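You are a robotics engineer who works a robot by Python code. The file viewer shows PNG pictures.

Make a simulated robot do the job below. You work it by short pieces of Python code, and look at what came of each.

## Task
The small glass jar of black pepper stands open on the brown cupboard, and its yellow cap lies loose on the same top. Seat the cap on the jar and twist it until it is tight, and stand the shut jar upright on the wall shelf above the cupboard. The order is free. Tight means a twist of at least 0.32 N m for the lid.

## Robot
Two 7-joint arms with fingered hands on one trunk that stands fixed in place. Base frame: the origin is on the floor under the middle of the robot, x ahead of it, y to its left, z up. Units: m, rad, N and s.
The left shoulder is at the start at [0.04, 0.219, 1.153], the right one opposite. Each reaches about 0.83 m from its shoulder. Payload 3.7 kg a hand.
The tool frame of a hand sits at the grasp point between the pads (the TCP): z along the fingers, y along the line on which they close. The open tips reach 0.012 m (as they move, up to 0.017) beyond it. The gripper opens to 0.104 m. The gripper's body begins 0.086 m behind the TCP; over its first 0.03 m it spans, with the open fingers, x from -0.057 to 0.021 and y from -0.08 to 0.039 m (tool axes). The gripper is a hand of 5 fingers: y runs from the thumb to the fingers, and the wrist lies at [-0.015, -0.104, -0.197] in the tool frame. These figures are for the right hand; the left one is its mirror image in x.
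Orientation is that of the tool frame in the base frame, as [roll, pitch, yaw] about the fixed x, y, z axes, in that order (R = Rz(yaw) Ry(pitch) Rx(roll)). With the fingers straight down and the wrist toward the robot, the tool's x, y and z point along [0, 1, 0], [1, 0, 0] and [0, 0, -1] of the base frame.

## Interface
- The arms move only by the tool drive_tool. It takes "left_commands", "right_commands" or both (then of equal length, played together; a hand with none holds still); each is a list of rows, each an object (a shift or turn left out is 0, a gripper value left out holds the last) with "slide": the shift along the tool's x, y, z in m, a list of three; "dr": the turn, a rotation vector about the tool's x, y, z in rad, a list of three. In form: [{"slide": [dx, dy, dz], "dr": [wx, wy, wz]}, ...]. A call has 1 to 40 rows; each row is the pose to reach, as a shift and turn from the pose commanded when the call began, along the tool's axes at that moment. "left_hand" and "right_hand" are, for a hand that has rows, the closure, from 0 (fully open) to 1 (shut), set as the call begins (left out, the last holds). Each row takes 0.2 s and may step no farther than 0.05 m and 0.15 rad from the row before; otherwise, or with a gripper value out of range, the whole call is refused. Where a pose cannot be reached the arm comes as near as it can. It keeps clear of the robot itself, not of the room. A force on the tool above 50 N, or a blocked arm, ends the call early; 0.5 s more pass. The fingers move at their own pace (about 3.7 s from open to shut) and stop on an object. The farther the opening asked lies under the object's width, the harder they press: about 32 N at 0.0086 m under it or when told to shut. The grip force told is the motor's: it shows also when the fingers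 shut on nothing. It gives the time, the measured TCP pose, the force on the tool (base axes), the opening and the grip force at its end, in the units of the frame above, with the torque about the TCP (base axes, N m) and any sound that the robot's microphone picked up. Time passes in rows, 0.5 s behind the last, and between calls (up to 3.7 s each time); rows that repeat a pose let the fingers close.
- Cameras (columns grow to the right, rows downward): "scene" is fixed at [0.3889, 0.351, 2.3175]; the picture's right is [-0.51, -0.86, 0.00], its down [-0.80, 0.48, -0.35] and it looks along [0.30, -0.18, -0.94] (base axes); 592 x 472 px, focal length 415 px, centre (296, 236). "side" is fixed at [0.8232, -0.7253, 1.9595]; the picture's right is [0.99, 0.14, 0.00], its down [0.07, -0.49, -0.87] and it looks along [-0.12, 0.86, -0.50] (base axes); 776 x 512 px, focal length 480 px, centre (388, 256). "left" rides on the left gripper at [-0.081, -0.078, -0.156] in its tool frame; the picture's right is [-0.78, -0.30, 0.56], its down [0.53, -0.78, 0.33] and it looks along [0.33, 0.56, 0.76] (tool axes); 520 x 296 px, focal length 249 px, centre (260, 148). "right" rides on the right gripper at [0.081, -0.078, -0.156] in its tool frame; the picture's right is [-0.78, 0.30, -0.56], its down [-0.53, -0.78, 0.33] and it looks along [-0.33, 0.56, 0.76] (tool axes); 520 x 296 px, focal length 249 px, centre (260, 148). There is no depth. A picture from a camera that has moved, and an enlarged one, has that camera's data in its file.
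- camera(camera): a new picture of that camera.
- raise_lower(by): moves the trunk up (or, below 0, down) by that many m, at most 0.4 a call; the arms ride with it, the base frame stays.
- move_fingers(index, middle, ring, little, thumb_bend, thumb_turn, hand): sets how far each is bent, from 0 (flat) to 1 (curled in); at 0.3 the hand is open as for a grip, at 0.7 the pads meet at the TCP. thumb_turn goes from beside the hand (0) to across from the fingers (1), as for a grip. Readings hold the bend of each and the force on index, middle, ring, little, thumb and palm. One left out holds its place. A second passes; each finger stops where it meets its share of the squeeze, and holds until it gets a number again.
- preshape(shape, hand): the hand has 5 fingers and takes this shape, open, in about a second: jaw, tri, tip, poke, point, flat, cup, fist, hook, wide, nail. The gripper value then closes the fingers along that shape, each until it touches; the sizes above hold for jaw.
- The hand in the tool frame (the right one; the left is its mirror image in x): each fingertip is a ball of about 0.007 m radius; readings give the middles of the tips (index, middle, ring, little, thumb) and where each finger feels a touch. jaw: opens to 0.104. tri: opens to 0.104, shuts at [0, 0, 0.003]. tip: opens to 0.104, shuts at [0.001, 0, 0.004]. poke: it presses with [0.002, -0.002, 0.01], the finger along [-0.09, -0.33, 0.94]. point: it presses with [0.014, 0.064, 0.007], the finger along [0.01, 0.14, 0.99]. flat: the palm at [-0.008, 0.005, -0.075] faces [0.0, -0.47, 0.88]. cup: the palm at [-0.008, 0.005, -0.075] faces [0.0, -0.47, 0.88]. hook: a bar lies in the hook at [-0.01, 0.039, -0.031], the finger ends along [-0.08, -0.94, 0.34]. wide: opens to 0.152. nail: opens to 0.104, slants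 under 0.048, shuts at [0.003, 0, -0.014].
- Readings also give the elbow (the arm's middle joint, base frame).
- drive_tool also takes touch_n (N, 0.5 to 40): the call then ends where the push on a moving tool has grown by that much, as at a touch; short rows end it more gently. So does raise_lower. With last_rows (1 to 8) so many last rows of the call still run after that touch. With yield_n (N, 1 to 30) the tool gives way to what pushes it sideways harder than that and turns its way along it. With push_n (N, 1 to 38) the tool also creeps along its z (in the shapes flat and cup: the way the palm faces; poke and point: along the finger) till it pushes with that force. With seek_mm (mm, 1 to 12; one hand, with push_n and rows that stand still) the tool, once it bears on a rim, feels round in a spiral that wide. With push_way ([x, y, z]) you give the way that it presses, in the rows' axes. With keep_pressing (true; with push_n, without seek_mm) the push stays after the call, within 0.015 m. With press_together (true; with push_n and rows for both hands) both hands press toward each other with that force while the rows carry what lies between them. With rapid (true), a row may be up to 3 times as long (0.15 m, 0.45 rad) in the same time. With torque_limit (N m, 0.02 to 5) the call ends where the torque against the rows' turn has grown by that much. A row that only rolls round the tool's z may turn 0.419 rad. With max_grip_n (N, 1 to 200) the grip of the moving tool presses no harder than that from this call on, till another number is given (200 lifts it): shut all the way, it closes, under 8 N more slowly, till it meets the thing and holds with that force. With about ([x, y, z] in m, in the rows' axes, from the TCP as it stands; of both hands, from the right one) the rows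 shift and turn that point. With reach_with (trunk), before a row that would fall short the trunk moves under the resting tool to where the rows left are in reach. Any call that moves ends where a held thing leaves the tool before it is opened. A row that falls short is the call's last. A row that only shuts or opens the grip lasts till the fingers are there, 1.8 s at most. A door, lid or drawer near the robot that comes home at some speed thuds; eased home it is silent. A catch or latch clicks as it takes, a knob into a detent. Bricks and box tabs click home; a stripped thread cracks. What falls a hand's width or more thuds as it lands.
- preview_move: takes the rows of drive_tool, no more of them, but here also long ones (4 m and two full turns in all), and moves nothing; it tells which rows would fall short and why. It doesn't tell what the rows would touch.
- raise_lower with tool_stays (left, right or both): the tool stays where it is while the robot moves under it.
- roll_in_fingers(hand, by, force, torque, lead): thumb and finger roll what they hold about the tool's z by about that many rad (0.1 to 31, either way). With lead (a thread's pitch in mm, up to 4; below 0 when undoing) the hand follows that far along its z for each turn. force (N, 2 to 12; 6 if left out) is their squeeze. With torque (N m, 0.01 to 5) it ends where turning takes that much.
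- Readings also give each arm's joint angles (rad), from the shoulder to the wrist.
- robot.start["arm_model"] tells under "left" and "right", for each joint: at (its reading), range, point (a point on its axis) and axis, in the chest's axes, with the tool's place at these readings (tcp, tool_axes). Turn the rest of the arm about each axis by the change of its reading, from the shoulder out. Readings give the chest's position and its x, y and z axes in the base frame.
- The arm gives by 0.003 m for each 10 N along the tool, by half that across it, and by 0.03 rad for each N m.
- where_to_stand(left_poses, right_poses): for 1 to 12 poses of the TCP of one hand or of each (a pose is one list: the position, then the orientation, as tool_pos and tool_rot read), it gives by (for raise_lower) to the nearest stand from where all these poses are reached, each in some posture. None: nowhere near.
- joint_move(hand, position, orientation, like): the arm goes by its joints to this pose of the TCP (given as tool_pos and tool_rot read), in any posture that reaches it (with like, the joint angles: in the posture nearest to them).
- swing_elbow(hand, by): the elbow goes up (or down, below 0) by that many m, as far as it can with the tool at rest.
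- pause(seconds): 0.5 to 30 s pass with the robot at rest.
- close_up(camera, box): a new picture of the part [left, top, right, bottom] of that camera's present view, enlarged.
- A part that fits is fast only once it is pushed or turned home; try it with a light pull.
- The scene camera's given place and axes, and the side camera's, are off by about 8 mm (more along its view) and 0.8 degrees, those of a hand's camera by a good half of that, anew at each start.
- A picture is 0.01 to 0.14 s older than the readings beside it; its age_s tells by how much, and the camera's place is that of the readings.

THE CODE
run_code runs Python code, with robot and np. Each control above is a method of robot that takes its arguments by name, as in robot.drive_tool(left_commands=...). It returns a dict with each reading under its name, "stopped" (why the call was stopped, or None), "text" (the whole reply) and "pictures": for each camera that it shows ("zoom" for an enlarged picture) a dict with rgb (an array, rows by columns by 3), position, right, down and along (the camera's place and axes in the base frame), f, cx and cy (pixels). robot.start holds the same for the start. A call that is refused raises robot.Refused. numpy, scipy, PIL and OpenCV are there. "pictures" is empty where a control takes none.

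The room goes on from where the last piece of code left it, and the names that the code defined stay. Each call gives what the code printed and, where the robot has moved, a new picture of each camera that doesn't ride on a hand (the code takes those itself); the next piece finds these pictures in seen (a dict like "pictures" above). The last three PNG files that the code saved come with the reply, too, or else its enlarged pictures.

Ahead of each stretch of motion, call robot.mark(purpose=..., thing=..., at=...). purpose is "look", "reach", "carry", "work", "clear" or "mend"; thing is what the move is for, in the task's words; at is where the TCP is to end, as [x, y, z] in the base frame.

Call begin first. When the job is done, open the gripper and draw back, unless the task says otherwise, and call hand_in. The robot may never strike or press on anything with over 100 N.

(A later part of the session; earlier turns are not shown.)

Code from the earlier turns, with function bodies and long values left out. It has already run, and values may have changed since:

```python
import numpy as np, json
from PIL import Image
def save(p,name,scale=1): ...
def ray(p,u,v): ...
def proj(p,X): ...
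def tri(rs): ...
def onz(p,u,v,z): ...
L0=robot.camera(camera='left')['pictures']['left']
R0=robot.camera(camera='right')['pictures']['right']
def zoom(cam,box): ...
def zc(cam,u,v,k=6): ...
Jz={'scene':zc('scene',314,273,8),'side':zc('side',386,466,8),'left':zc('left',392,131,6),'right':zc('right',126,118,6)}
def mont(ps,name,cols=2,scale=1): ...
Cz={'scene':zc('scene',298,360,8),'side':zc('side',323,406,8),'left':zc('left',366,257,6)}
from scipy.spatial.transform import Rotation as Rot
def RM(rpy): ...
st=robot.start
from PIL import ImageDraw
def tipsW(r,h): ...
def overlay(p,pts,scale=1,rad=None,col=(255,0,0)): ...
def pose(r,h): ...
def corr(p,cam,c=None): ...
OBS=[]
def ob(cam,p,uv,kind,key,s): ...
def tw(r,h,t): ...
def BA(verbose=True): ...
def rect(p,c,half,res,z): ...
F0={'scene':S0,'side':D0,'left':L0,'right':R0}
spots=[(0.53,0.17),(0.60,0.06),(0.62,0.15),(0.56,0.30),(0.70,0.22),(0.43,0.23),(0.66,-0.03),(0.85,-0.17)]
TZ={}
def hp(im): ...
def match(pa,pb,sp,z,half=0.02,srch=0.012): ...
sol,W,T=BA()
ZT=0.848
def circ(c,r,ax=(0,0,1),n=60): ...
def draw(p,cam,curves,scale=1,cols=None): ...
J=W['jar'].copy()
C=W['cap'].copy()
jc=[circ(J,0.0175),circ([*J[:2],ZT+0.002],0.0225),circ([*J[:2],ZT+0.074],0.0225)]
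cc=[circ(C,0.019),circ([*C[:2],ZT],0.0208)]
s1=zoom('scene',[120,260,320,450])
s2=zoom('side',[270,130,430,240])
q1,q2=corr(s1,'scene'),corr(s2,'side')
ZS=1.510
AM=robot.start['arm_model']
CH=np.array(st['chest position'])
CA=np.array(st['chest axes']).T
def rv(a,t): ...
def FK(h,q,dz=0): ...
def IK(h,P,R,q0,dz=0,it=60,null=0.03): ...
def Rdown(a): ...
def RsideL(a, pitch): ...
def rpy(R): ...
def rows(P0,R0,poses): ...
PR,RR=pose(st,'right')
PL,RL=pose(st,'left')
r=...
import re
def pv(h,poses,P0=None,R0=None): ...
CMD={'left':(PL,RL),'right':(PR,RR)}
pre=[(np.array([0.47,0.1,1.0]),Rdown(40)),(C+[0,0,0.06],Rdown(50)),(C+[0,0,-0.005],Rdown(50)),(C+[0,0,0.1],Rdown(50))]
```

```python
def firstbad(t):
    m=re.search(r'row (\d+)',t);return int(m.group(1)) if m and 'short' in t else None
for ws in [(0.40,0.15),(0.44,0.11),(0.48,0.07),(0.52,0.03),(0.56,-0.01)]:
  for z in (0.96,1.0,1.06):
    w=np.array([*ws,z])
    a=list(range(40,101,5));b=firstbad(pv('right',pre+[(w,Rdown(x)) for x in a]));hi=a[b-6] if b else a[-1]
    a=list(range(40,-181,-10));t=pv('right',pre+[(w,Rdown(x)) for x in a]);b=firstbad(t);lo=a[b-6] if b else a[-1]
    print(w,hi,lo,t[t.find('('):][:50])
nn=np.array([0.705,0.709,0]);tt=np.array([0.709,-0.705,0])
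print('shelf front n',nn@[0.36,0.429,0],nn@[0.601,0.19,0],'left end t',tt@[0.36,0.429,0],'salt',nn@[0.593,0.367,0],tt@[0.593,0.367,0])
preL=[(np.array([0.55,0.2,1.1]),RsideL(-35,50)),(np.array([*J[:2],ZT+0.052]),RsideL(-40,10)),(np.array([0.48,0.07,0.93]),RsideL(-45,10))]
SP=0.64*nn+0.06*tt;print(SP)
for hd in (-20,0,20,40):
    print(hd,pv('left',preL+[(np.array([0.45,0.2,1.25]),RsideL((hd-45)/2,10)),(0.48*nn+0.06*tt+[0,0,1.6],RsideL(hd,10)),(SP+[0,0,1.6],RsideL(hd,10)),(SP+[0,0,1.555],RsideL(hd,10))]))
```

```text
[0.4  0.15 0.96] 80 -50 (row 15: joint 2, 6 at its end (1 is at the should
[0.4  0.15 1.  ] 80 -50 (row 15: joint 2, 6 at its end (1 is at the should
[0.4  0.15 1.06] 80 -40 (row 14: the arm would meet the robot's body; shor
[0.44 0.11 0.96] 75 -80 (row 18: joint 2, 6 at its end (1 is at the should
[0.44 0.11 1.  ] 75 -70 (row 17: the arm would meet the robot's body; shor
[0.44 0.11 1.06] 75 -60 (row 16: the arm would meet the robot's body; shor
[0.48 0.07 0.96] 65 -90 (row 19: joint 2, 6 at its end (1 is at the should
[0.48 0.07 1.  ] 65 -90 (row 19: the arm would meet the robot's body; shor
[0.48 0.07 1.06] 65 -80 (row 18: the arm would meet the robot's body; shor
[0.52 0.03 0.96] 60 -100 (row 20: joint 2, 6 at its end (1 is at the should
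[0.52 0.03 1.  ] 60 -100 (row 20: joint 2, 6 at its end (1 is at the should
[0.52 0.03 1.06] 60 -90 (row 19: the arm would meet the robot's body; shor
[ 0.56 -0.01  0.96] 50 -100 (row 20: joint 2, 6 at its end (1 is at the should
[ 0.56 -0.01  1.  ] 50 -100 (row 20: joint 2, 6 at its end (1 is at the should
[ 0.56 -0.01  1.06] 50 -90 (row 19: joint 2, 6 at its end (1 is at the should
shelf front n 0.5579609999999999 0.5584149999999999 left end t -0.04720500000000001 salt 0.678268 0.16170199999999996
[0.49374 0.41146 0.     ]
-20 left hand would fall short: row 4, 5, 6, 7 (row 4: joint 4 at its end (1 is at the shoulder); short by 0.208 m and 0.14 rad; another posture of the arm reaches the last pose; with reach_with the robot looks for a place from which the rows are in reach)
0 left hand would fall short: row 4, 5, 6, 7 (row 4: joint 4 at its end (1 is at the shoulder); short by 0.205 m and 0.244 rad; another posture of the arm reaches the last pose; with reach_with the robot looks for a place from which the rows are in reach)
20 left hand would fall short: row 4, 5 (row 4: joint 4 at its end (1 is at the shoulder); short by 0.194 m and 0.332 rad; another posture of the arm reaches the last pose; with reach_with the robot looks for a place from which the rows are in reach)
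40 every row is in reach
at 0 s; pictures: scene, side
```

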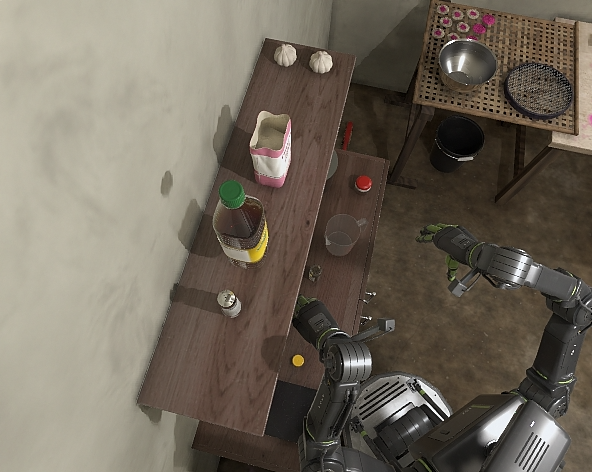

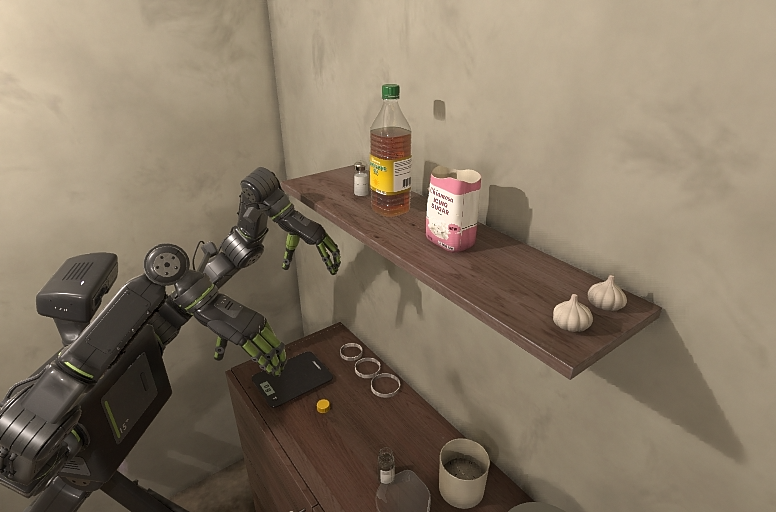

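```python
from scipy.interpolate import CubicSpline, PchipInterpolator
from scipy.spatial.transform import Slerp, RotationSpline
def path(start,wps,step=0.04,astep=0.12,n=None,ease=True):
    Ps=np.array([start[0]]+[w[0] for w in wps],float);Rs=Rot.from_matrix([start[1]]+[w[1] for w in wps])
    d=[max(np.linalg.norm(Ps[i+1]-Ps[i])/step,(Rs[i].inv()*Rs[i+1]).magnitude()/astep,1e-3) for i in range(len(wps))]
    s=np.r_[0,np.cumsum(d)];fp=PchipInterpolator(s,Ps);fr=Slerp(s,Rs)
    N=n or max(2,int(np.ceil(s[-1]))+(2 if ease else 0))
    while True:
        w=np.ones(N)
        if ease and N>=4: w[0]=w[-1]=0.35;w[1]=w[-2]=0.7
        u=np.minimum(np.cumsum(w)/w.sum()*s[-1],s[-1])
        out=[(fp(x),fr(x).as_matrix()) for x in u]
        al=[start]+out
        if all(np.linalg.norm(al[i+1][0]-al[i][0])<0.049 and Rot.from_matrix(al[i][1].T@al[i+1][1]).magnitude()<0.147 for i in range(N)): return out
        N+=1
LAST=dict(st)
def show(r,hs=('left','right'),full=False):
    LAST.update({k:v for k,v in r.items() if k!='pictures'})
    print('t',r.get('time'),'stopped:',r['stopped'])
    known=set(st.keys())
    for k,v in r.items():
        if k not in known: print('  *',k,v)
    for h in hs:
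        for k in ['tool_pos','tool_rot','wrist_force','torque','grip_width','finger_force','finger forces']+(['fingertips','bend','joint angles','elbow'] if full else []):
            if h+'_'+k in r: print('  ',h,k,r[h+'_'+k])
    if full: print('  chest',r.get('chest position'))
def cur(h): return pose(LAST,h)
def drive(left=None,right=None,full=False,base=None,**kw):
    a={}
    for h,ps in(('left',left),('right',right)):
        if ps is not None: a[h+'_commands']=rows(*((base or {}).get(h) or cur(h)),ps)
    r=robot.drive_tool(**a,**kw)
    for h,ps in(('left',left),('right',right)):
        if ps is not None: CMD[h]=ps[-1]
    show(r,full=full);return r
for hd in (-10,10,30):
    print(hd,pv('left',preL[:2]+[(np.array([0.53,0.04,0.93]),RsideL(-45,10)),(np.array([0.57,0.07,1.25]),RsideL(-35,10)),(np.array([0.5,0.17,1.52]),RsideL(-15,10)),(0.56*nn+0.07*tt+[0,0,1.6],RsideL(hd,10)),(SP+[0,0,1.59],RsideL(hd,10)),(SP+[0,0,1.555],RsideL(hd,10))]))
Rc=Rdown(48)
Gc=np.array([*C[:2],0])+Rc[:,0]*0.0025
pR=path(cur('right'),[(np.array([0.475,0.06,1.09]),Rdown(22)),(np.array([0.473,0.22,0.97]),Rdown(42)),(Gc+[0,0,ZT+0.065],Rc)])
t=pv('right',pR);print(len(pR),t)
if 'every row' in t:
    robot.mark(purpose='reach',thing='yellow cap',at=(Gc+[0,0,ZT+0.019]).tolist())
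    r=robot.preshape(shape='tri',hand='right');show(r,('right',),True)
    r=drive(right=pR,right_hand=0.42,full=True);print(r['text']);print(r['pictures'].keys())
    R1=robot.camera(camera='right')['pictures']['right'];save(R1,'r.png',2)
```

```text
-10 every row is in reach
10 every row is in reach
30 every row is in reach
18 every row is in reach
t 0.9 stopped: None
   right tool_pos [0.4774, -0.1075, 1.3754]
   right tool_rot [-3.139, -0.001, 1.569]
   right wrist_force [0.2, 0.3, 0.7]
   right torque [0.01, -0.01, -0.03]
   right grip_width 0.1022
   right finger_force 0.0
   right finger forces [0.0, 0.0, 0.0, 0.1, 0.0, 0.0]
   right fingertips [[0.0081, 0.0577, 0.0025], [-0.0094, 0.0596, 0.0039], [-0.0257, -0.007, -0.0515], [-0.0373, -0.0089, -0.0548], [-0.0006, -0.0587, 0.0016]]
   right bend [0.31, 0.3, 0.92, 0.92, 0.3, 0.97]
   right joint angles [2.489, 0.337, -1.595, 1.075, -1.374, 1.751, -2.388]
   right elbow [0.225, -0.3046, 1.3963]
  chest [0.0027, 0.0005, 1.1525]
t 5.6 stopped: None
  * right joints allow a turn about the tool's z of [0.175, -0.175]
   left tool_pos [0.4914, 0.2221, 1.3754]
   left tool_rot [-3.14, 0.002, 1.573]
   left wrist_force [0.4, 0.0, 0.8]
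   left torque [0.0, 0.02, 0.0]
   left grip_width 0.1034
   left finger_force 0.1
   left finger forces [0.0, 0.1, 0.0, 0.1, 0.0, 0.0]
   left fingertips [[-0.0058, 0.0586, 0.0035], [0.0116, 0.059, 0.0039], [0.0283, 0.0602, 0.0001], [0.0431, 0.0569, -0.0193], [0.0003, -0.0595, 0.0027]]
   left bend [0.3, 0.3, 0.3, 0.3, 0.3, 0.97]
   left joint angles [2.257, 0.508, -1.157, 1.082, 1.391, -1.967, 0.548]
   left elbow [0.2585, 0.3574, 1.3422]
   right tool_pos [0.4723, 0.2789, 0.9154]
   right tool_rot [3.138, 0.006, 2.406]
   right wrist_force [-0.1, -0.6, 0.5]
   right torque [-0.01, 0.02, 0.0]
   right grip_width 0.059
   right finger_force 0.0
   right finger forces [0.1, 0.0, 0.0, 0.0, 0.0, 0.1]
   right fingertips [[0.0079, 0.0366, 0.0035], [-0.0085, 0.0369, 0.0042], [-0.0252, -0.0068, -0.0546], [-0.0364, -0.0079, -0.0617], [0.0, -0.0375, 0.0028]]
   right bend [0.47, 0.47, 0.95, 0.96, 0.48, 1.0]
   right joint angles [1.501, -0.344, -1.623, 1.021, -2.0, 0.969, -2.48]
   right elbow [0.3313, -0.0923, 1.1327]
  chest [0.004, 0.0026, 1.1526]
time: 5.6
left_tool_pos: [0.4914, 0.2221, 1.3754]
left_tool_rot: [-3.14, 0.002, 1.573]
left_wrist_force: [0.4, 0.0, 0.8]
left_torque: [0.0, 0.02, 0.0]
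left_grip_width: 0.1034
left_finger_force: 0.1
left_shape: jaw
left_bend: [0.3, 0.3, 0.3, 0.3, 0.3, 0.97]
left_finger forces: [0.0, 0.1, 0.0, 0.1, 0.0, 0.0]
left_fingertips: [[-0.0058, 0.0586, 0.0035], [0.0116, 0.059, 0.0039], [0.0283, 0.0602, 0.0001], [0.0431, 0.0569, -0.0193], [0.0003, -0.0595, 0.0027]]
left_joint angles: [2.257, 0.508, -1.157, 1.082, 1.391, -1.967, 0.548]
left_elbow: [0.2585, 0.3574, 1.3422]
right_tool_pos: [0.4723, 0.2789, 0.9154]
right_tool_rot: [3.138, 0.006, 2.406]
right_wrist_force: [-0.1, -0.6, 0.5]
right_torque: [-0.01, 0.02, 0.0]
right_grip_width: 0.059
right_finger_force: 0.0
right_shape: tri
right_bend: [0.47, 0.47, 0.95, 0.96, 0.48, 1.0]
right_finger forces: [0.1, 0.0, 0.0, 0.0, 0.0, 0.1]
right_fingertips: [[0.0079, 0.0366, 0.0035], [-0.0085, 0.0369, 0.0042], [-0.0252, -0.0068, -0.0546], [-0.0364, -0.0079, -0.0617], [0.0, -0.0375, 0.0028]]
right_joint angles: [1.501, -0.344, -1.623, 1.021, -2.0, 0.969, -2.48]
right_elbow: [0.3313, -0.0923, 1.1327]
right joints allow a turn about the tool's z of: [0.175, -0.175]
trunk travel left (down, up): [-0.39, 0.082]
chest position: [0.004, 0.0026, 1.1526]
chest axes: [[1.0, 0.0, -0.0024], [0.0, 1.0, -0.0021], [0.0024, 0.0021, 1.0]]
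dict_keys([])
at 6 s; pictures: scene, side, r.png
```

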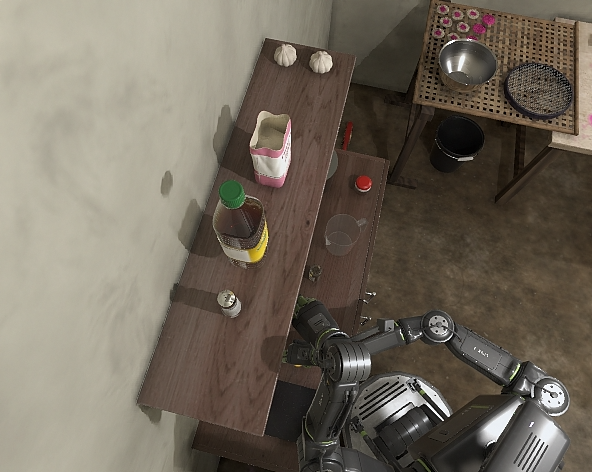

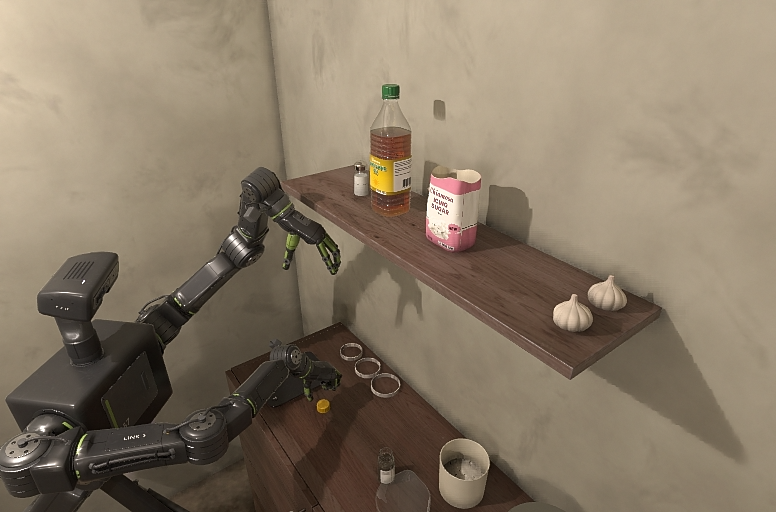

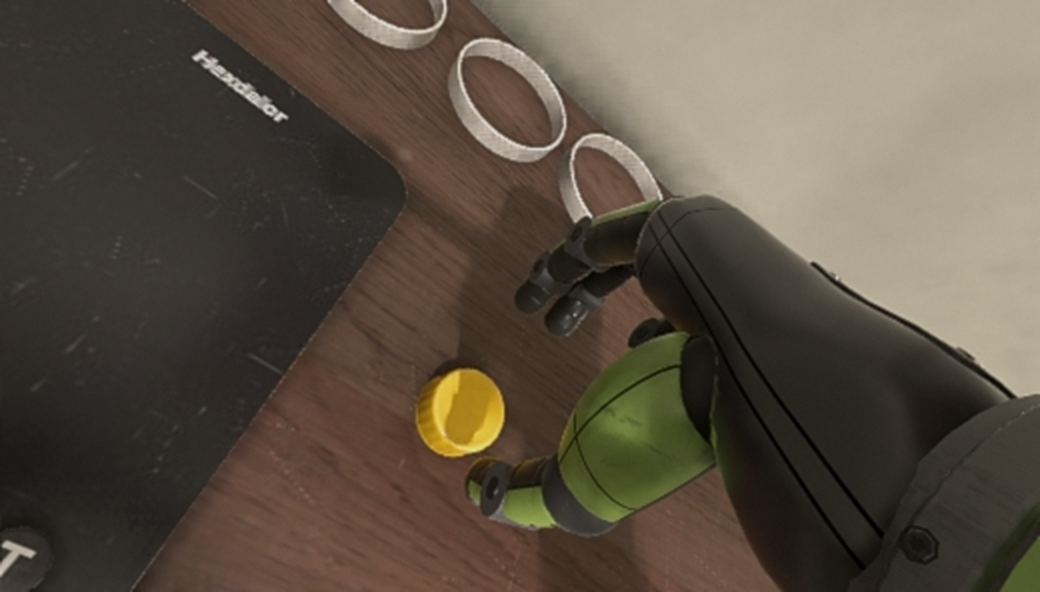

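```python
def zat(cam,X,k):
    p=robot.camera(camera=cam)['pictures'][cam]
    return zc(cam,*proj(corr(p,cam),X),k)
z1=zat('right',C+[0,0,0.02],2.8);z2=zat('side',C+[0,0,0.03],7)
r1=dict(LAST)
def balls(p,cam,r,h,idx=(0,1,4)):
    q=corr(p,cam);T_=tipsW(r,h)
    return [circ(T_[i],0.007,T_[i]-q['position']) for i in idx]
cc=[circ(C,0.0185),circ([*C[:2],ZT],0.0198)]
save(draw(z1,'right',cc+balls(z1,'right',LAST,'right'),2.5),'a.png');save(draw(z2,'side',cc+balls(z2,'side',LAST,'right'),1.5),'b.png')
for i in (11,5,14,3):
    z=zat('right',(*spots[i],ZT),2.5)
    m,X=match(corr(TZ[i,'left'],'left'),corr(z,'right'),spots[i],ZT,half=0.012);print(i,m,None if X is None else (X[:2]-spots[i])*1000)
```

```text
11 0.9580326080322266 [-0.49856544 -2.37098813]
5 0.7625612020492554 [-0.79952955 -1.78090811]
14 0.8554757237434387 [-1.04084015 -2.13435292]
3 0 None
at 6 s; pictures: a.png, b.png
```

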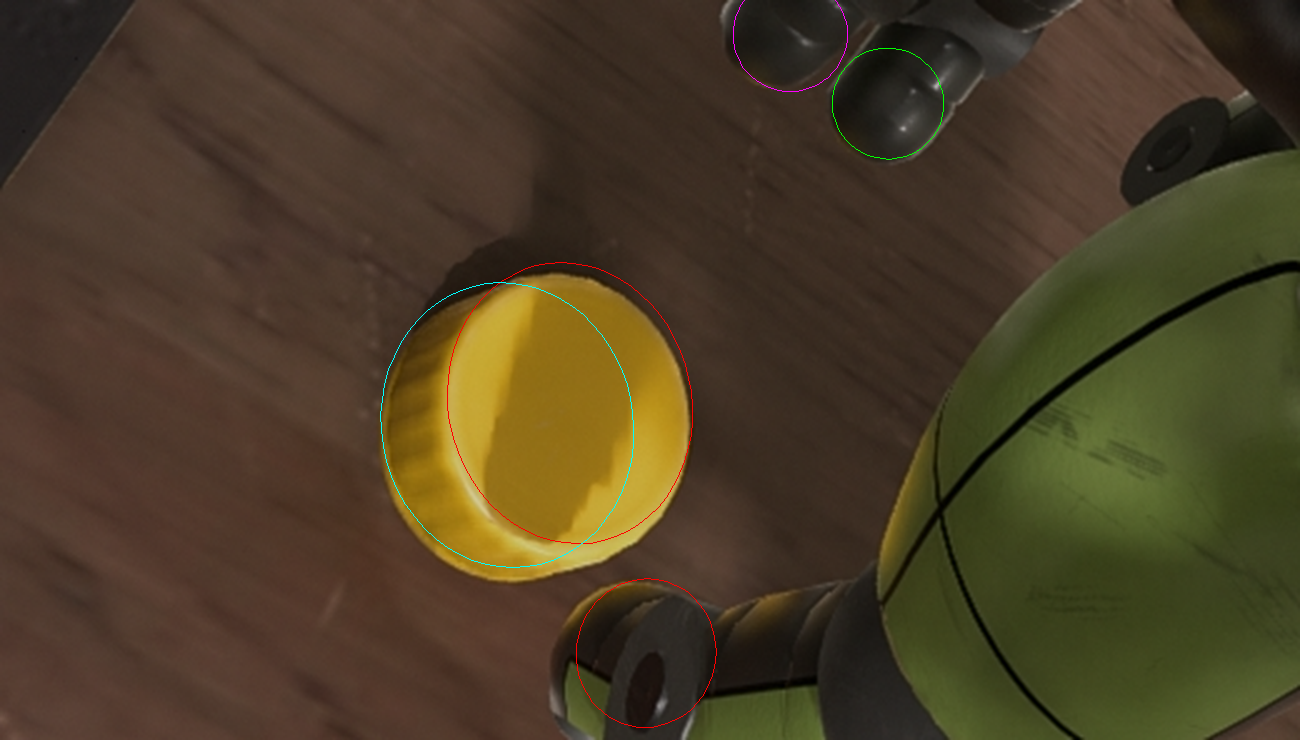

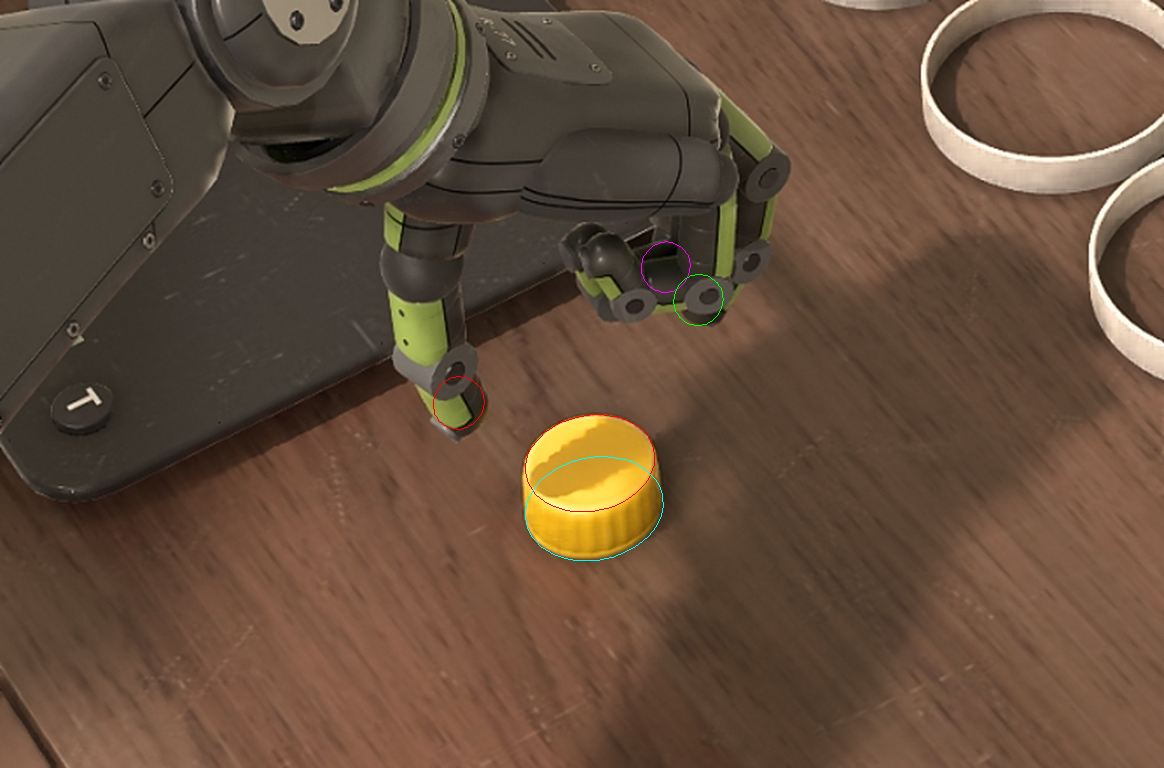

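```python
for i in (11,5,14):
    z=zat('right',(*spots[i],ZT),2.5)
    o=[o for o in OBS if o[3]=='pl' and o[4]==f'p{i}' and o[0]=='left'][0]
    sp=onz(corr(o[1],'left'),*o[2],ZT)[:2]
    m,X=match(corr(TZ[i,'left'],'left'),corr(z,'right'),sp,ZT,half=0.012)
    ob('right',z,proj(corr(z,'right'),X),'pl',f'p{i}',1.5)
ob('right',z1,(567/2.5,415/2.5),'w','cap',2)
T_=tipsW(r1,'right')
ob('right',z1,(888/2.5,105/2.5),'fix',T_[1],2.5);ob('right',z1,(785/2.5,32/2.5),'fix',T_[0],2.5)
ob('side',z2,(458/1.5,405/1.5),'fix',T_[4],3)
ob('side',z2,(595/1.5,67/1.5),'tool',('s1','right',r1),2);ob('side',z2,(511/1.5,56/1.5),'tool',('s3','right',r1),2)
sol,W,T=BA()
print(onz(corr(z1,'right'),567/2.5,415/2.5,W['cap'][2]))
```

```text
scene [ 1.  -9.8 -9.6] [0.31 0.58 0.22]
side [-0.4  4.2 -3.5] [ 0.72 -0.28  0.  ]
left [-4.4  0.5  3.9] [ 0.42  0.22 -0.32]
right [-3.   0.8 -3.4] [-0.07 -0.28  0.23]
cap [0.4736 0.2763 0.8667]
jar [0.6966 0.0678 0.9488]
sh1 [0.3627 0.4273 1.513 ]
sh2 [ 0.9955 -0.2036  1.5063]
sh3 [ 1.1644 -0.0376  1.5099]
plane 0.8491675486287626 rms 0.43780403588262495 max 1.626205134294977
[0.4728213  0.27621599 0.86667453]
at 6 s; pictures: 148_zoom.png, 150_zoom.png, 152_zoom.png
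```

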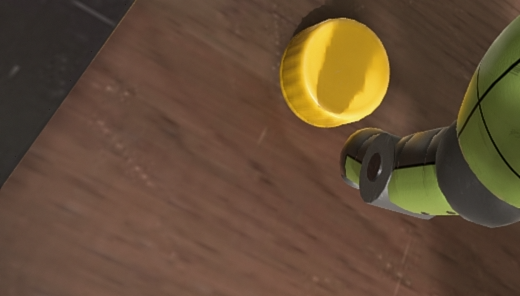

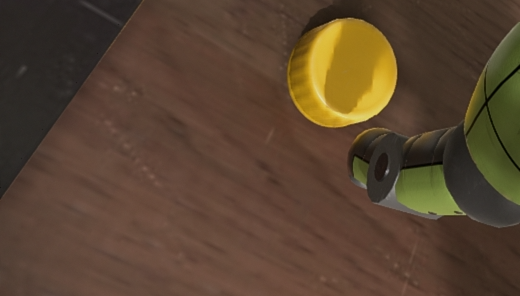

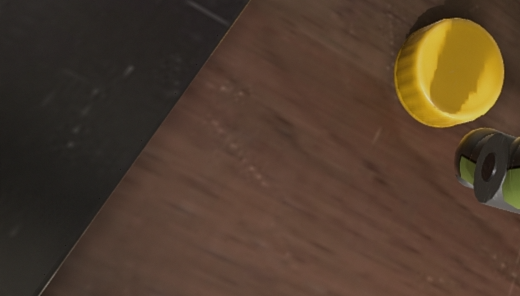

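```python
ZT=0.849;J=W['jar'].copy();C=np.array([0.4729,0.2762,0.8667])
Gc=np.array([C[0],C[1],0.8625])
r=drive(right=path(cur('right'),[(Gc,Rc)],n=6))
if abs(r['right_wrist_force'][2])<4 and r['stopped'] is None:
    r=drive(right=[cur('right')]*3,right_hand=1.0,max_grip_n=16,full=True)
z1=zat('right',C,2.5);z2=zat('side',C+[0,0,0.01],9)
rg=dict(LAST);zg=z1
cc=[circ(C,0.0185),circ([*C[:2],ZT],0.0198)]
save(draw(z1,'right',cc,2.5),'a.png');save(draw(z2,'side',cc+balls(z2,'side',LAST,'right'),1.5),'b.png')
```

```text
t 7.3 stopped: None
  * right joints allow a turn about the tool's z of [0.175, -0.175]
   left tool_pos [0.4914, 0.2221, 1.3754]
   left tool_rot [-3.14, 0.002, 1.573]
   left wrist_force [-0.2, -0.6, 0.3]
   left torque [0.0, 0.0, 0.0]
   left grip_width 0.1034
   left finger_force 0.0
   left finger forces [0.0, 0.0, 0.0, 0.0, 0.1, 0.1]
   right tool_pos [0.4737, 0.2758, 0.8613]
   right tool_rot [3.142, -0.003, 2.407]
   right wrist_force [0.5, -0.7, -0.2]
   right torque [0.01, -0.01, 0.01]
   right grip_width 0.059
   right finger_force 0.1
   right finger forces [0.1, 0.0, 0.0, 0.0, 0.1, 0.1]
t 9.3 stopped: None
  * left_mean force [0.12, -0.08, -0.19]
  * right_mean force [0.13, -0.1, -0.09]
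  * right_touch [[0.0071, 0.0175, 0.0029], [-0.0062, 0.0179, 0.0032], None, None, [0.0011, -0.0193, 0.0035]]
  * right joints allow a turn about the tool's z of [0.175, -0.175]
   left tool_pos [0.4914, 0.2221, 1.3754]
   left tool_rot [-3.14, 0.002, 1.573]
   left wrist_force [0.1, -0.3, -0.3]
   left torque [0.01, 0.0, -0.01]
   left grip_width 0.1034
   left finger_force 0.0
   left finger forces [0.0, 0.1, 0.0, 0.0, 0.0, 0.0]
   left fingertips [[-0.0058, 0.0586, 0.0035], [0.0116, 0.059, 0.0039], [0.0283, 0.0602, 0.0001], [0.0431, 0.0569, -0.0193], [0.0003, -0.0595, 0.0027]]
   left bend [0.3, 0.3, 0.3, 0.3, 0.3, 0.97]
   left joint angles [2.258, 0.506, -1.159, 1.077, 1.389, -1.969, 0.545]
   left elbow [0.2553, 0.3558, 1.3404]
   right tool_pos [0.4735, 0.276, 0.8614]
   right tool_rot [3.142, -0.003, 2.407]
   right wrist_force [-0.7, 0.8, -0.4]
   right torque [0.01, 0.0, 0.02]
   right grip_width 0.0316
   right finger_force 16.0
   right finger forces [6.7, 7.9, 0.0, 0.0, 14.3, 0.1]
   right fingertips [[0.0103, 0.0215, 0.004], [-0.0087, 0.0218, 0.003], [-0.0246, -0.0072, -0.0611], [-0.0366, -0.0084, -0.0682], [0.0002, -0.0248, 0.0027]]
   right bend [0.59, 0.59, 1.0, 1.0, 0.57, 1.0]
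   right joint angles [1.372, -0.347, -1.632, 0.974, -2.1, 0.918, -2.499]
   right elbow [0.3232, -0.0913, 1.0929]
  chest [0.0023, 0.0029, 1.1518]
at 9 s; pictures: scene, side, a.png, b.png
```

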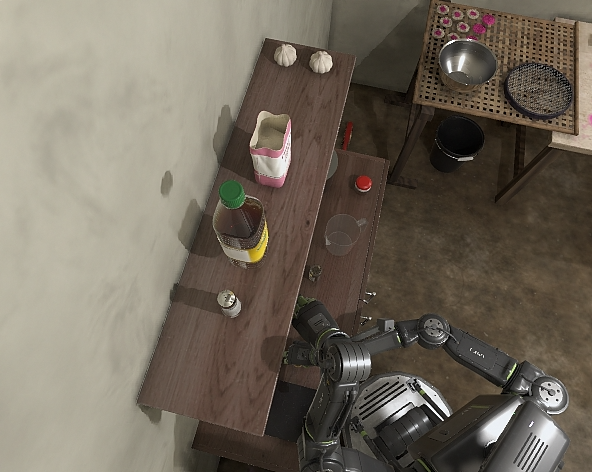

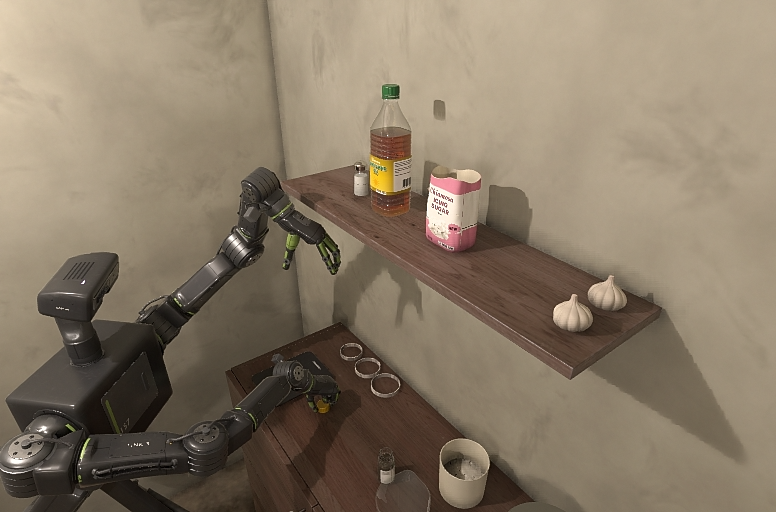

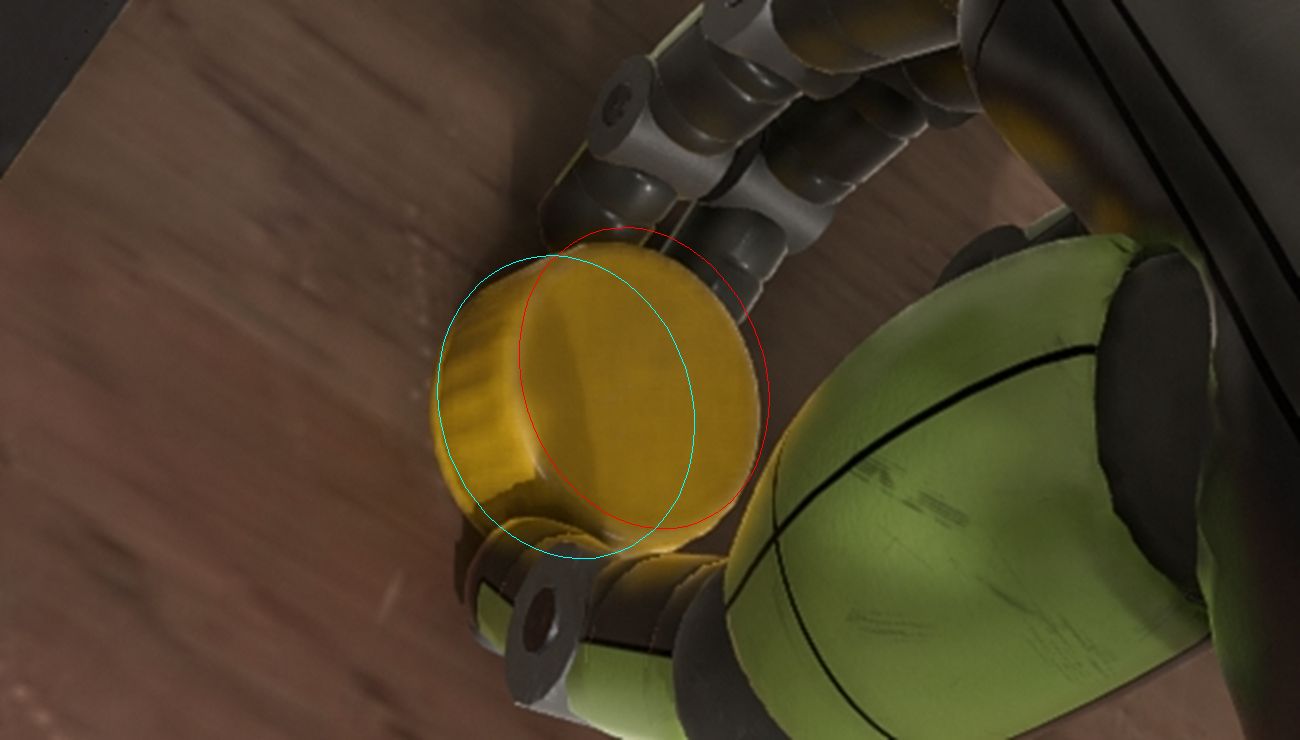

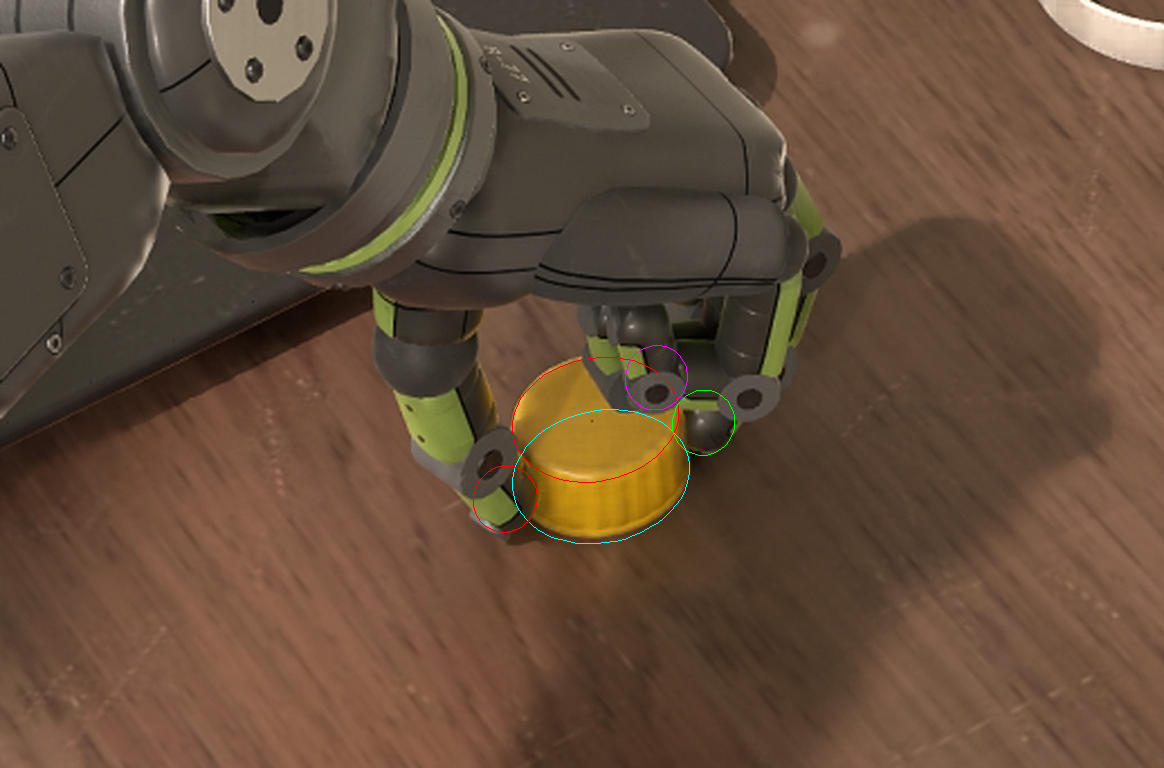

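```python
HS=np.array([[0,0.05,0,0.02],[-0.03,0.05,-0.01,0.025],[0,-0.055,0,0.015],[0,-0.045,-0.05,0.02],[-0.015,0.03,-0.07,0.045],[-0.015,-0.02,-0.11,0.045],[-0.015,-0.065,-0.15,0.045],[-0.015,-0.104,-0.197,0.06],[0.088,-0.088,-0.168,0.03]])
def spheres(h,P,R):
    S=HS.copy()
    if h=='left': S[:,0]*=-1
    return P+S[:,:3]@R.T,S[:,3]
def gap(l,r):
    a,ra=spheres('left',*l);b,rb=spheres('right',*r)
    return (np.linalg.norm(a[:,None]-b[None],axis=2)-ra[:,None]-rb[None]).min()
def shelfgap(h,P,R):
    a,ra=spheres(h,P,R);q=np.stack([a@nn,a@tt,a[:,2]],1)
    d=np.maximum(np.maximum(np.array([0.558,-0.047,1.483])-q,q-np.array([0.8,0.85,1.511])),0)
    return (np.linalg.norm(d,axis=1)-ra).min()
def pad(a,b):
    n=max(len(a),len(b));return a+[a[-1]]*(n-len(a)),b+[b[-1]]*(n-len(b))
Rj=RsideL(-40,10);ap=np.array([np.cos(np.radians(-40)),np.sin(np.radians(-40)),0])
Gj=np.array([*J[:2],ZT+0.053])-ap*0.002
pL=[cur('left')]*2+path(cur('left'),[(np.array([0.57,0.19,1.14]),RsideL(-33,42)@rv([0,0,1],0.0)),(Gj-ap*0.07+[0,0,0.04],Rj)])
pL=[cur('left')]*2+path(cur('left'),[(Gj-ap*0.07+[0,0,0.04],Rj)])
pR=path(cur('right'),[(cur('right')[0]+[0,-0.004,0.045],Rc),(np.array([0.50,0.10,0.96]),Rdown(46)),(np.array([0.535,-0.04,1.05]),Rdown(42))],step=0.035)
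pL,pR=pad(pL,pR)
print(len(pL),np.round([gap(a,b) for a,b in zip(pL,pR)],3),np.round([shelfgap('left',*a) for a in pL],3))
t=robot.preview_move(left_commands=rows(*cur('left'),pL),right_commands=rows(*cur('right'),pR))['text'];print(t)
q=LAST['left_joint angles']
for P,R in pL:
    q,e=IK('left',P,R,q);pts=FK('left',q)[2];print(q.round(2),round(e,4),pts[3].round(2),pts[5].round(2))
```

```text
18 [0.231 0.208 0.18  0.151 0.121 0.104 0.098 0.099 0.088 0.073 0.06  0.069
 0.077 0.076 0.075 0.085 0.096 0.103] [-0.001 -0.001  0.008  0.017  0.038  0.051  0.068  0.095  0.13   0.169
  0.202  0.231  0.263  0.298  0.334  0.372  0.399  0.413]
every row is in reach
left fingertips at the last pose, as now bent (base frame): [[0.681, 0.153, 0.949], [0.68, 0.155, 0.932], [0.675, 0.161, 0.916], [0.657, 0.172, 0.904], [0.604, 0.065, 0.943]]
right fingertips at the last pose, as now bent (base frame): [[0.545, -0.017, 1.047], [0.558, -0.031, 1.048], [0.548, -0.063, 1.113], [0.554, -0.071, 1.119], [0.517, -0.056, 1.048]]
[ 2.29  0.52 -1.25  1.07  1.45 -1.92  0.54] 0.0 [0.25 0.36 1.35] [0.39 0.24 1.57]
[ 2.33  0.53 -1.31  1.07  1.51 -1.89  0.55] 0.0 [0.24 0.36 1.35] [0.39 0.24 1.57]
[ 2.33  0.57 -1.36  1.14  1.55 -1.84  0.61] 0.0 [0.24 0.37 1.35] [0.39 0.24 1.56]
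[ 2.29  0.64 -1.38  1.26  1.57 -1.75  0.73] 0.0 [0.24 0.39 1.33] [0.39 0.24 1.53]
[ 2.23  0.72 -1.39  1.42  1.55 -1.64  0.9 ] 0.0 [0.24 0.41 1.31] [0.39 0.25 1.49]
[ 2.17  0.8  -1.4   1.56  1.51 -1.52  1.05] 0.0 [0.23 0.43 1.29] [0.39 0.25 1.45]
[ 2.09  0.86 -1.41  1.68  1.44 -1.41  1.21] 0.0 [0.23 0.45 1.27] [0.39 0.25 1.41]
[ 2.01  0.91 -1.41  1.79  1.34 -1.3   1.37] 0.0 [0.23 0.46 1.24] [0.39 0.25 1.37]
[ 1.91  0.95 -1.42  1.88  1.21 -1.2   1.54] 0.0 [0.23 0.47 1.22] [0.39 0.24 1.33]
[ 1.81  0.97 -1.43  1.95  1.05 -1.11  1.73] 0.0 [0.23 0.47 1.2 ] [0.39 0.24 1.28]
[ 1.69  0.98 -1.43  1.99  0.86 -1.05  1.93] 0.0 [0.23 0.47 1.18] [0.4  0.23 1.24]
[ 1.54  0.96 -1.41  2.02  0.64 -1.01  2.12] 0.0 [0.24 0.47 1.15] [0.4  0.23 1.19]
[ 1.37  0.93 -1.35  2.01  0.42 -0.99  2.29] 0.0 [0.24 0.46 1.12] [0.4  0.22 1.15]
[ 1.19  0.87 -1.27  1.98  0.2  -0.98  2.44] 0.0 [0.24 0.45 1.08] [0.41 0.21 1.1 ]
[ 0.99  0.79 -1.16  1.92 -0.01 -0.96  2.54] 0.0 [0.24 0.43 1.03] [0.41 0.19 1.05]
[ 0.79  0.67 -1.02  1.83 -0.21 -0.92  2.61] 0.0 [0.23 0.4  0.98] [0.42 0.18 1.01]
[ 0.64  0.55 -0.87  1.75 -0.36 -0.85  2.61] 0.0 [0.22 0.37 0.94] [0.42 0.17 0.98]
[ 0.54  0.46 -0.74  1.7  -0.43 -0.78  2.56] 0.0 [0.2  0.35 0.91] [0.42 0.16 0.96]
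at 9 s; pictures: scene, side
```

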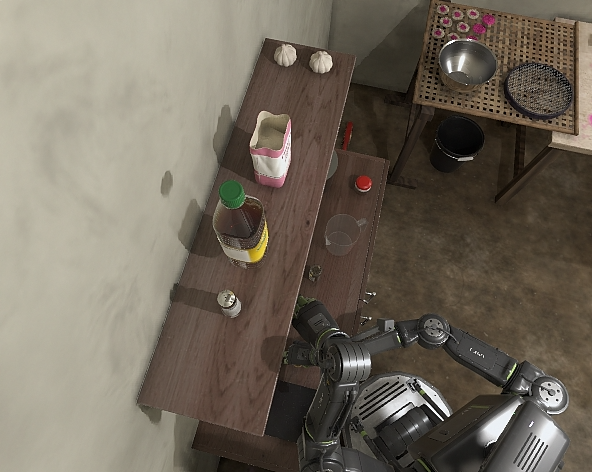

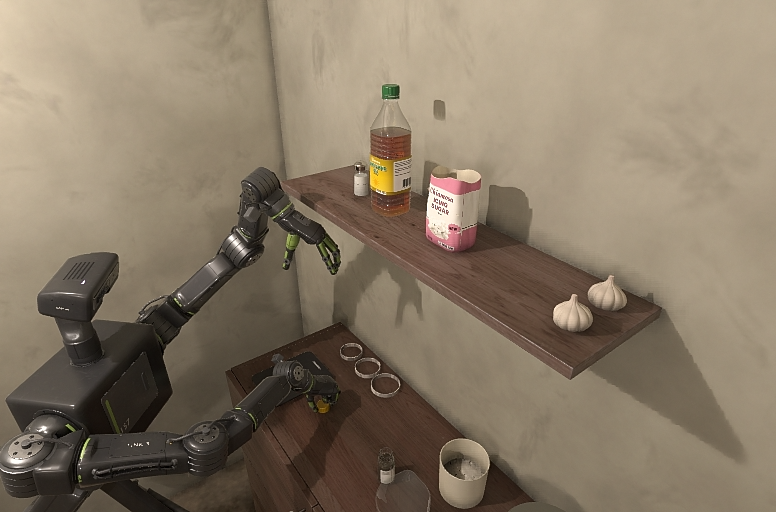

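```python
pL=[cur('left')]*2+path(cur('left'),[(Gj-ap*0.09+[0,0,0.11],RsideL(-40,18))])
pR=path(cur('right'),[(cur('right')[0]+[0,-0.004,0.045],Rc),(np.array([0.50,0.10,0.96]),Rdown(46)),(np.array([0.535,-0.04,1.05]),Rdown(42))],step=0.038)
pL,pR=pad(pL,pR)
g=[gap(a,b) for a,b in zip(pL,pR)];print(len(pL),np.round(g,3),np.round([shelfgap('left',*a) for a in pL],3))
t=robot.preview_move(left_commands=rows(*cur('left'),pL),right_commands=rows(*cur('right'),pR))['text'];print(t)
if 'every row' in t and min(g)>0.04:
    robot.mark(purpose='reach',thing='jar of black pepper (left hand), while the right hand carries the yellow cap',at=Gj.tolist())
    r=drive(left=pL,right=pR,full=True)
    L1=robot.camera(camera='left')['pictures']['left'];save(L1,'l.png',2)
    save(zat('right',cur('right')[0],2.5),'r.png',2)
```

```text
17 [0.23  0.205 0.179 0.154 0.13  0.119 0.115 0.116 0.109 0.096 0.088 0.088
 0.089 0.077 0.067 0.065 0.066] [-0.001 -0.001  0.007  0.016  0.034  0.051  0.063  0.086  0.115  0.149
  0.18   0.204  0.232  0.262  0.293  0.316  0.328]
every row is in reach
left fingertips at the last pose, as now bent (base frame): [[0.666, 0.166, 1.018], [0.663, 0.169, 1.001], [0.657, 0.176, 0.987], [0.638, 0.188, 0.978], [0.589, 0.078, 1.012]]
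right fingertips at the last pose, as now bent (base frame): [[0.545, -0.017, 1.047], [0.558, -0.031, 1.048], [0.548, -0.063, 1.113], [0.554, -0.071, 1.119], [0.517, -0.056, 1.048]]
t 13.8 stopped: None
  * right_touch [[0.0069, 0.0179, 0.004], [-0.0078, 0.0171, 0.0042], None, None, [0.0018, -0.0206, 0.0023]]
  * left joints allow a turn about the tool's z of [1.396, -2.094]
  * right joints allow a turn about the tool's z of [2.618, -0.175]
   left tool_pos [0.6251, 0.125, 1.0143]
   left tool_rot [3.139, 1.252, 2.438]
   left wrist_force [0.6, 0.7, -0.7]
   left torque [0.0, -0.02, 0.04]
   left grip_width 0.1035
   left finger_force 0.2
   left finger forces [0.0, 0.0, 0.0, 0.0, 0.0, 0.0]
   left fingertips [[-0.0058, 0.0586, 0.0035], [0.0116, 0.059, 0.0039], [0.0283, 0.0602, 0.0001], [0.0431, 0.0569, -0.0193], [0.0003, -0.0595, 0.0027]]
   left bend [0.3, 0.3, 0.3, 0.3, 0.3, 0.97]
   left joint angles [1.03, 0.735, -1.19, 1.923, -0.021, -1.115, 2.667]
   left elbow [0.2566, 0.4157, 1.0294]
   right tool_pos [0.5358, -0.0401, 1.0503]
   right tool_rot [-3.139, 0.0, 2.311]
   right wrist_force [0.4, 0.3, -0.3]
   right torque [-0.02, 0.01, 0.0]
   right grip_width 0.0312
   right finger_force 15.4
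   right finger forces [7.8, 8.6, 0.1, 0.0, 15.5, 0.1]
   right fingertips [[0.0089, 0.0215, 0.004], [-0.009, 0.0218, 0.0044], [-0.0251, -0.0039, -0.0662], [-0.0367, -0.0061, -0.0709], [0.0012, -0.0243, 0.0033]]
   right bend [0.59, 0.59, 1.0, 1.0, 0.56, 1.0]
   right joint angles [1.66, 0.543, -1.382, 1.627, -1.71, 1.197, -2.761]
   right elbow [0.3173, -0.3651, 1.1813]
  chest [0.004, -0.0003, 1.1521]
at 14 s; pictures: scene, side, l.png, r.png
```

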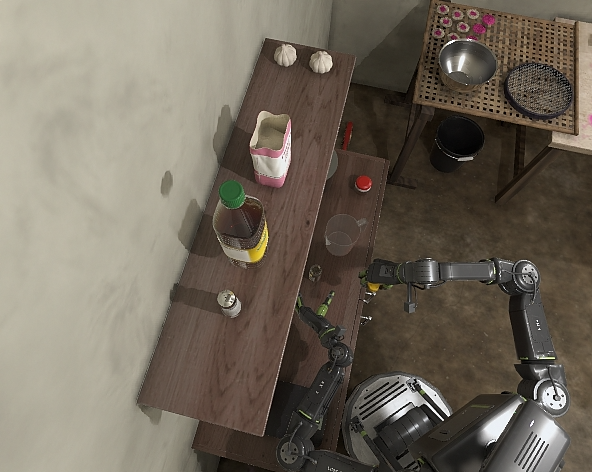

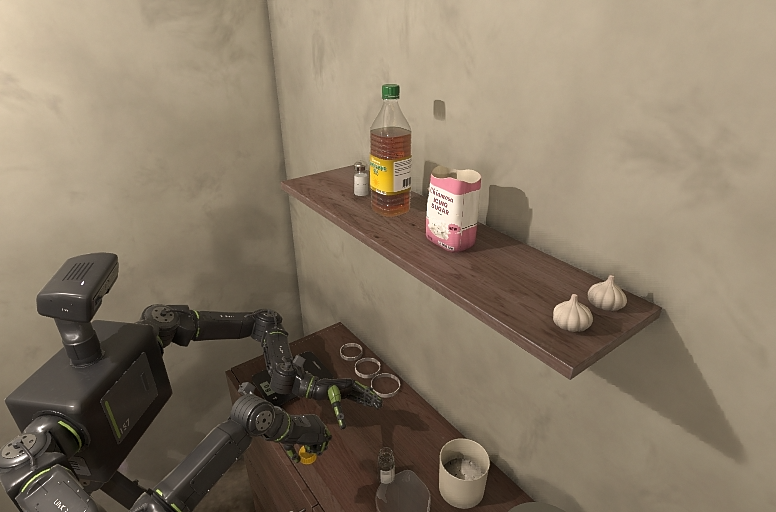

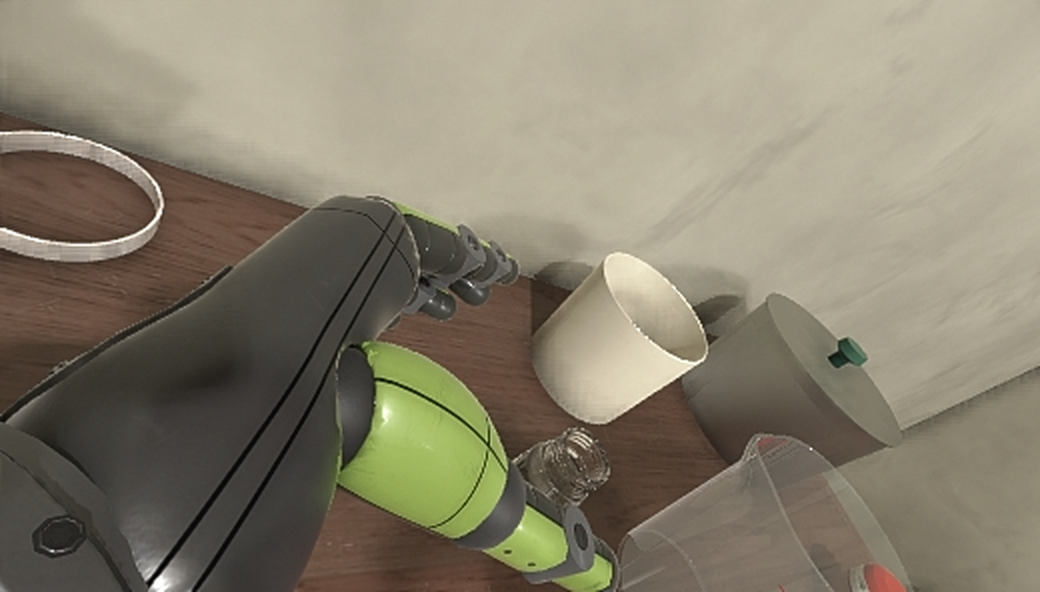

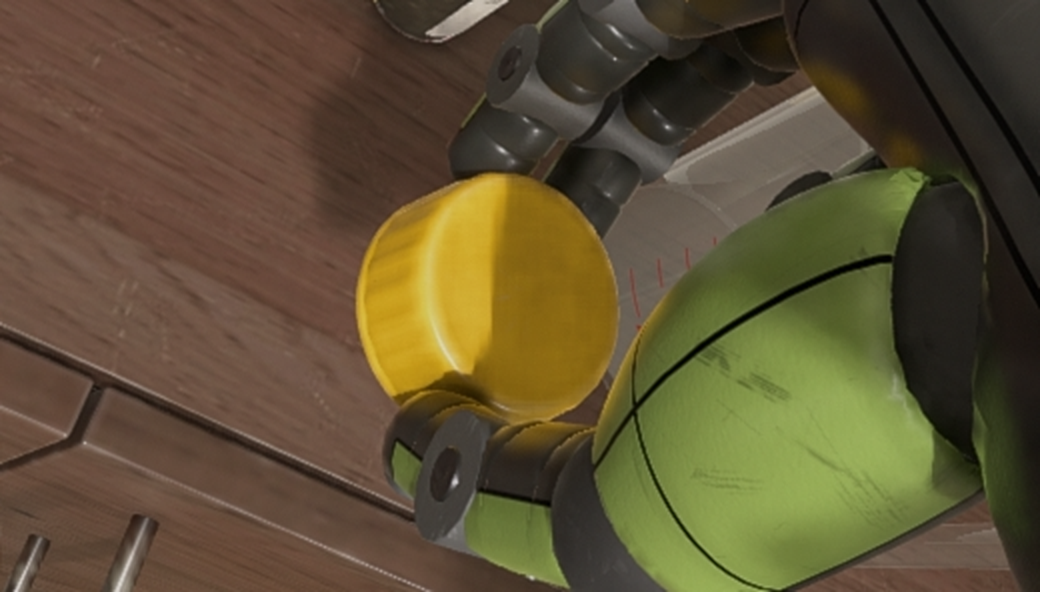

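```python
r2=dict(LAST)
za=zat('left',J,4);zb=zat('right',J-[0,0,0.04],3)
jc=[circ(J,0.0168),circ([*J[:2],ZT+0.003],0.0213),circ([*J[:2],ZT+0.074],0.0215)]
mont([draw(za,'left',jc,2),draw(zb,'right',jc,2)],'a.png',1)
save(zoom('side',[230,290,420,470]),'b.png',1.5)
pL=path(cur('left'),[(Gj-ap*0.045+[0,0,0.018],Rj),(Gj,Rj)],step=0.025)
for null in (0,0.03):
    q=LAST['left_joint angles']
    for P,R in pL: q,e=IK('left',P,R,q,null=null)
    pts=FK('left',q)[2];print(q.round(2),round(e,4),pts[3].round(3),pts[5].round(3))
for k in range(8):
    q=q.copy();q[0]+=0.25;q[2]-=0.25
    q,e=IK('left',Gj,Rj,q,null=0);pts=FK('left',q)[2];print(q.round(2),round(e,4),pts[3].round(3))
```

```text
[ 0.81  0.37 -1.11  1.33 -0.57 -0.77  2.97] 0.0002 [0.265 0.317 0.951] [0.477 0.116 0.921]
[ 0.49  0.04 -0.41  1.33 -0.59 -0.49  2.27] 0.0 [0.207 0.224 0.883] [0.477 0.116 0.921]
[ 0.53  0.11 -0.52  1.33 -0.61 -0.53  2.41] 0.0 [0.215 0.243 0.889]
[ 0.57  0.18 -0.64  1.33 -0.62 -0.59  2.55] 0.0 [0.225 0.264 0.898]
[ 0.64  0.25 -0.78  1.33 -0.62 -0.64  2.69] 0.0 [0.237 0.284 0.912]
[ 0.72  0.32 -0.94  1.33 -0.6  -0.71  2.84] 0.0 [0.251 0.303 0.93 ]
[ 0.81  0.37 -1.11  1.33 -0.57 -0.77  2.97] 0.0002 [0.265 0.317 0.951]
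[ 0.81  0.37 -1.11  1.33 -0.57 -0.77  2.97] 0.0001 [0.265 0.317 0.951]
[ 0.81  0.37 -1.11  1.33 -0.57 -0.77  2.97] 0.0001 [0.265 0.317 0.951]
[ 0.81  0.37 -1.11  1.33 -0.57 -0.77  2.97] 0.0001 [0.265 0.317 0.951]
at 14 s; pictures: a.png, b.png
```

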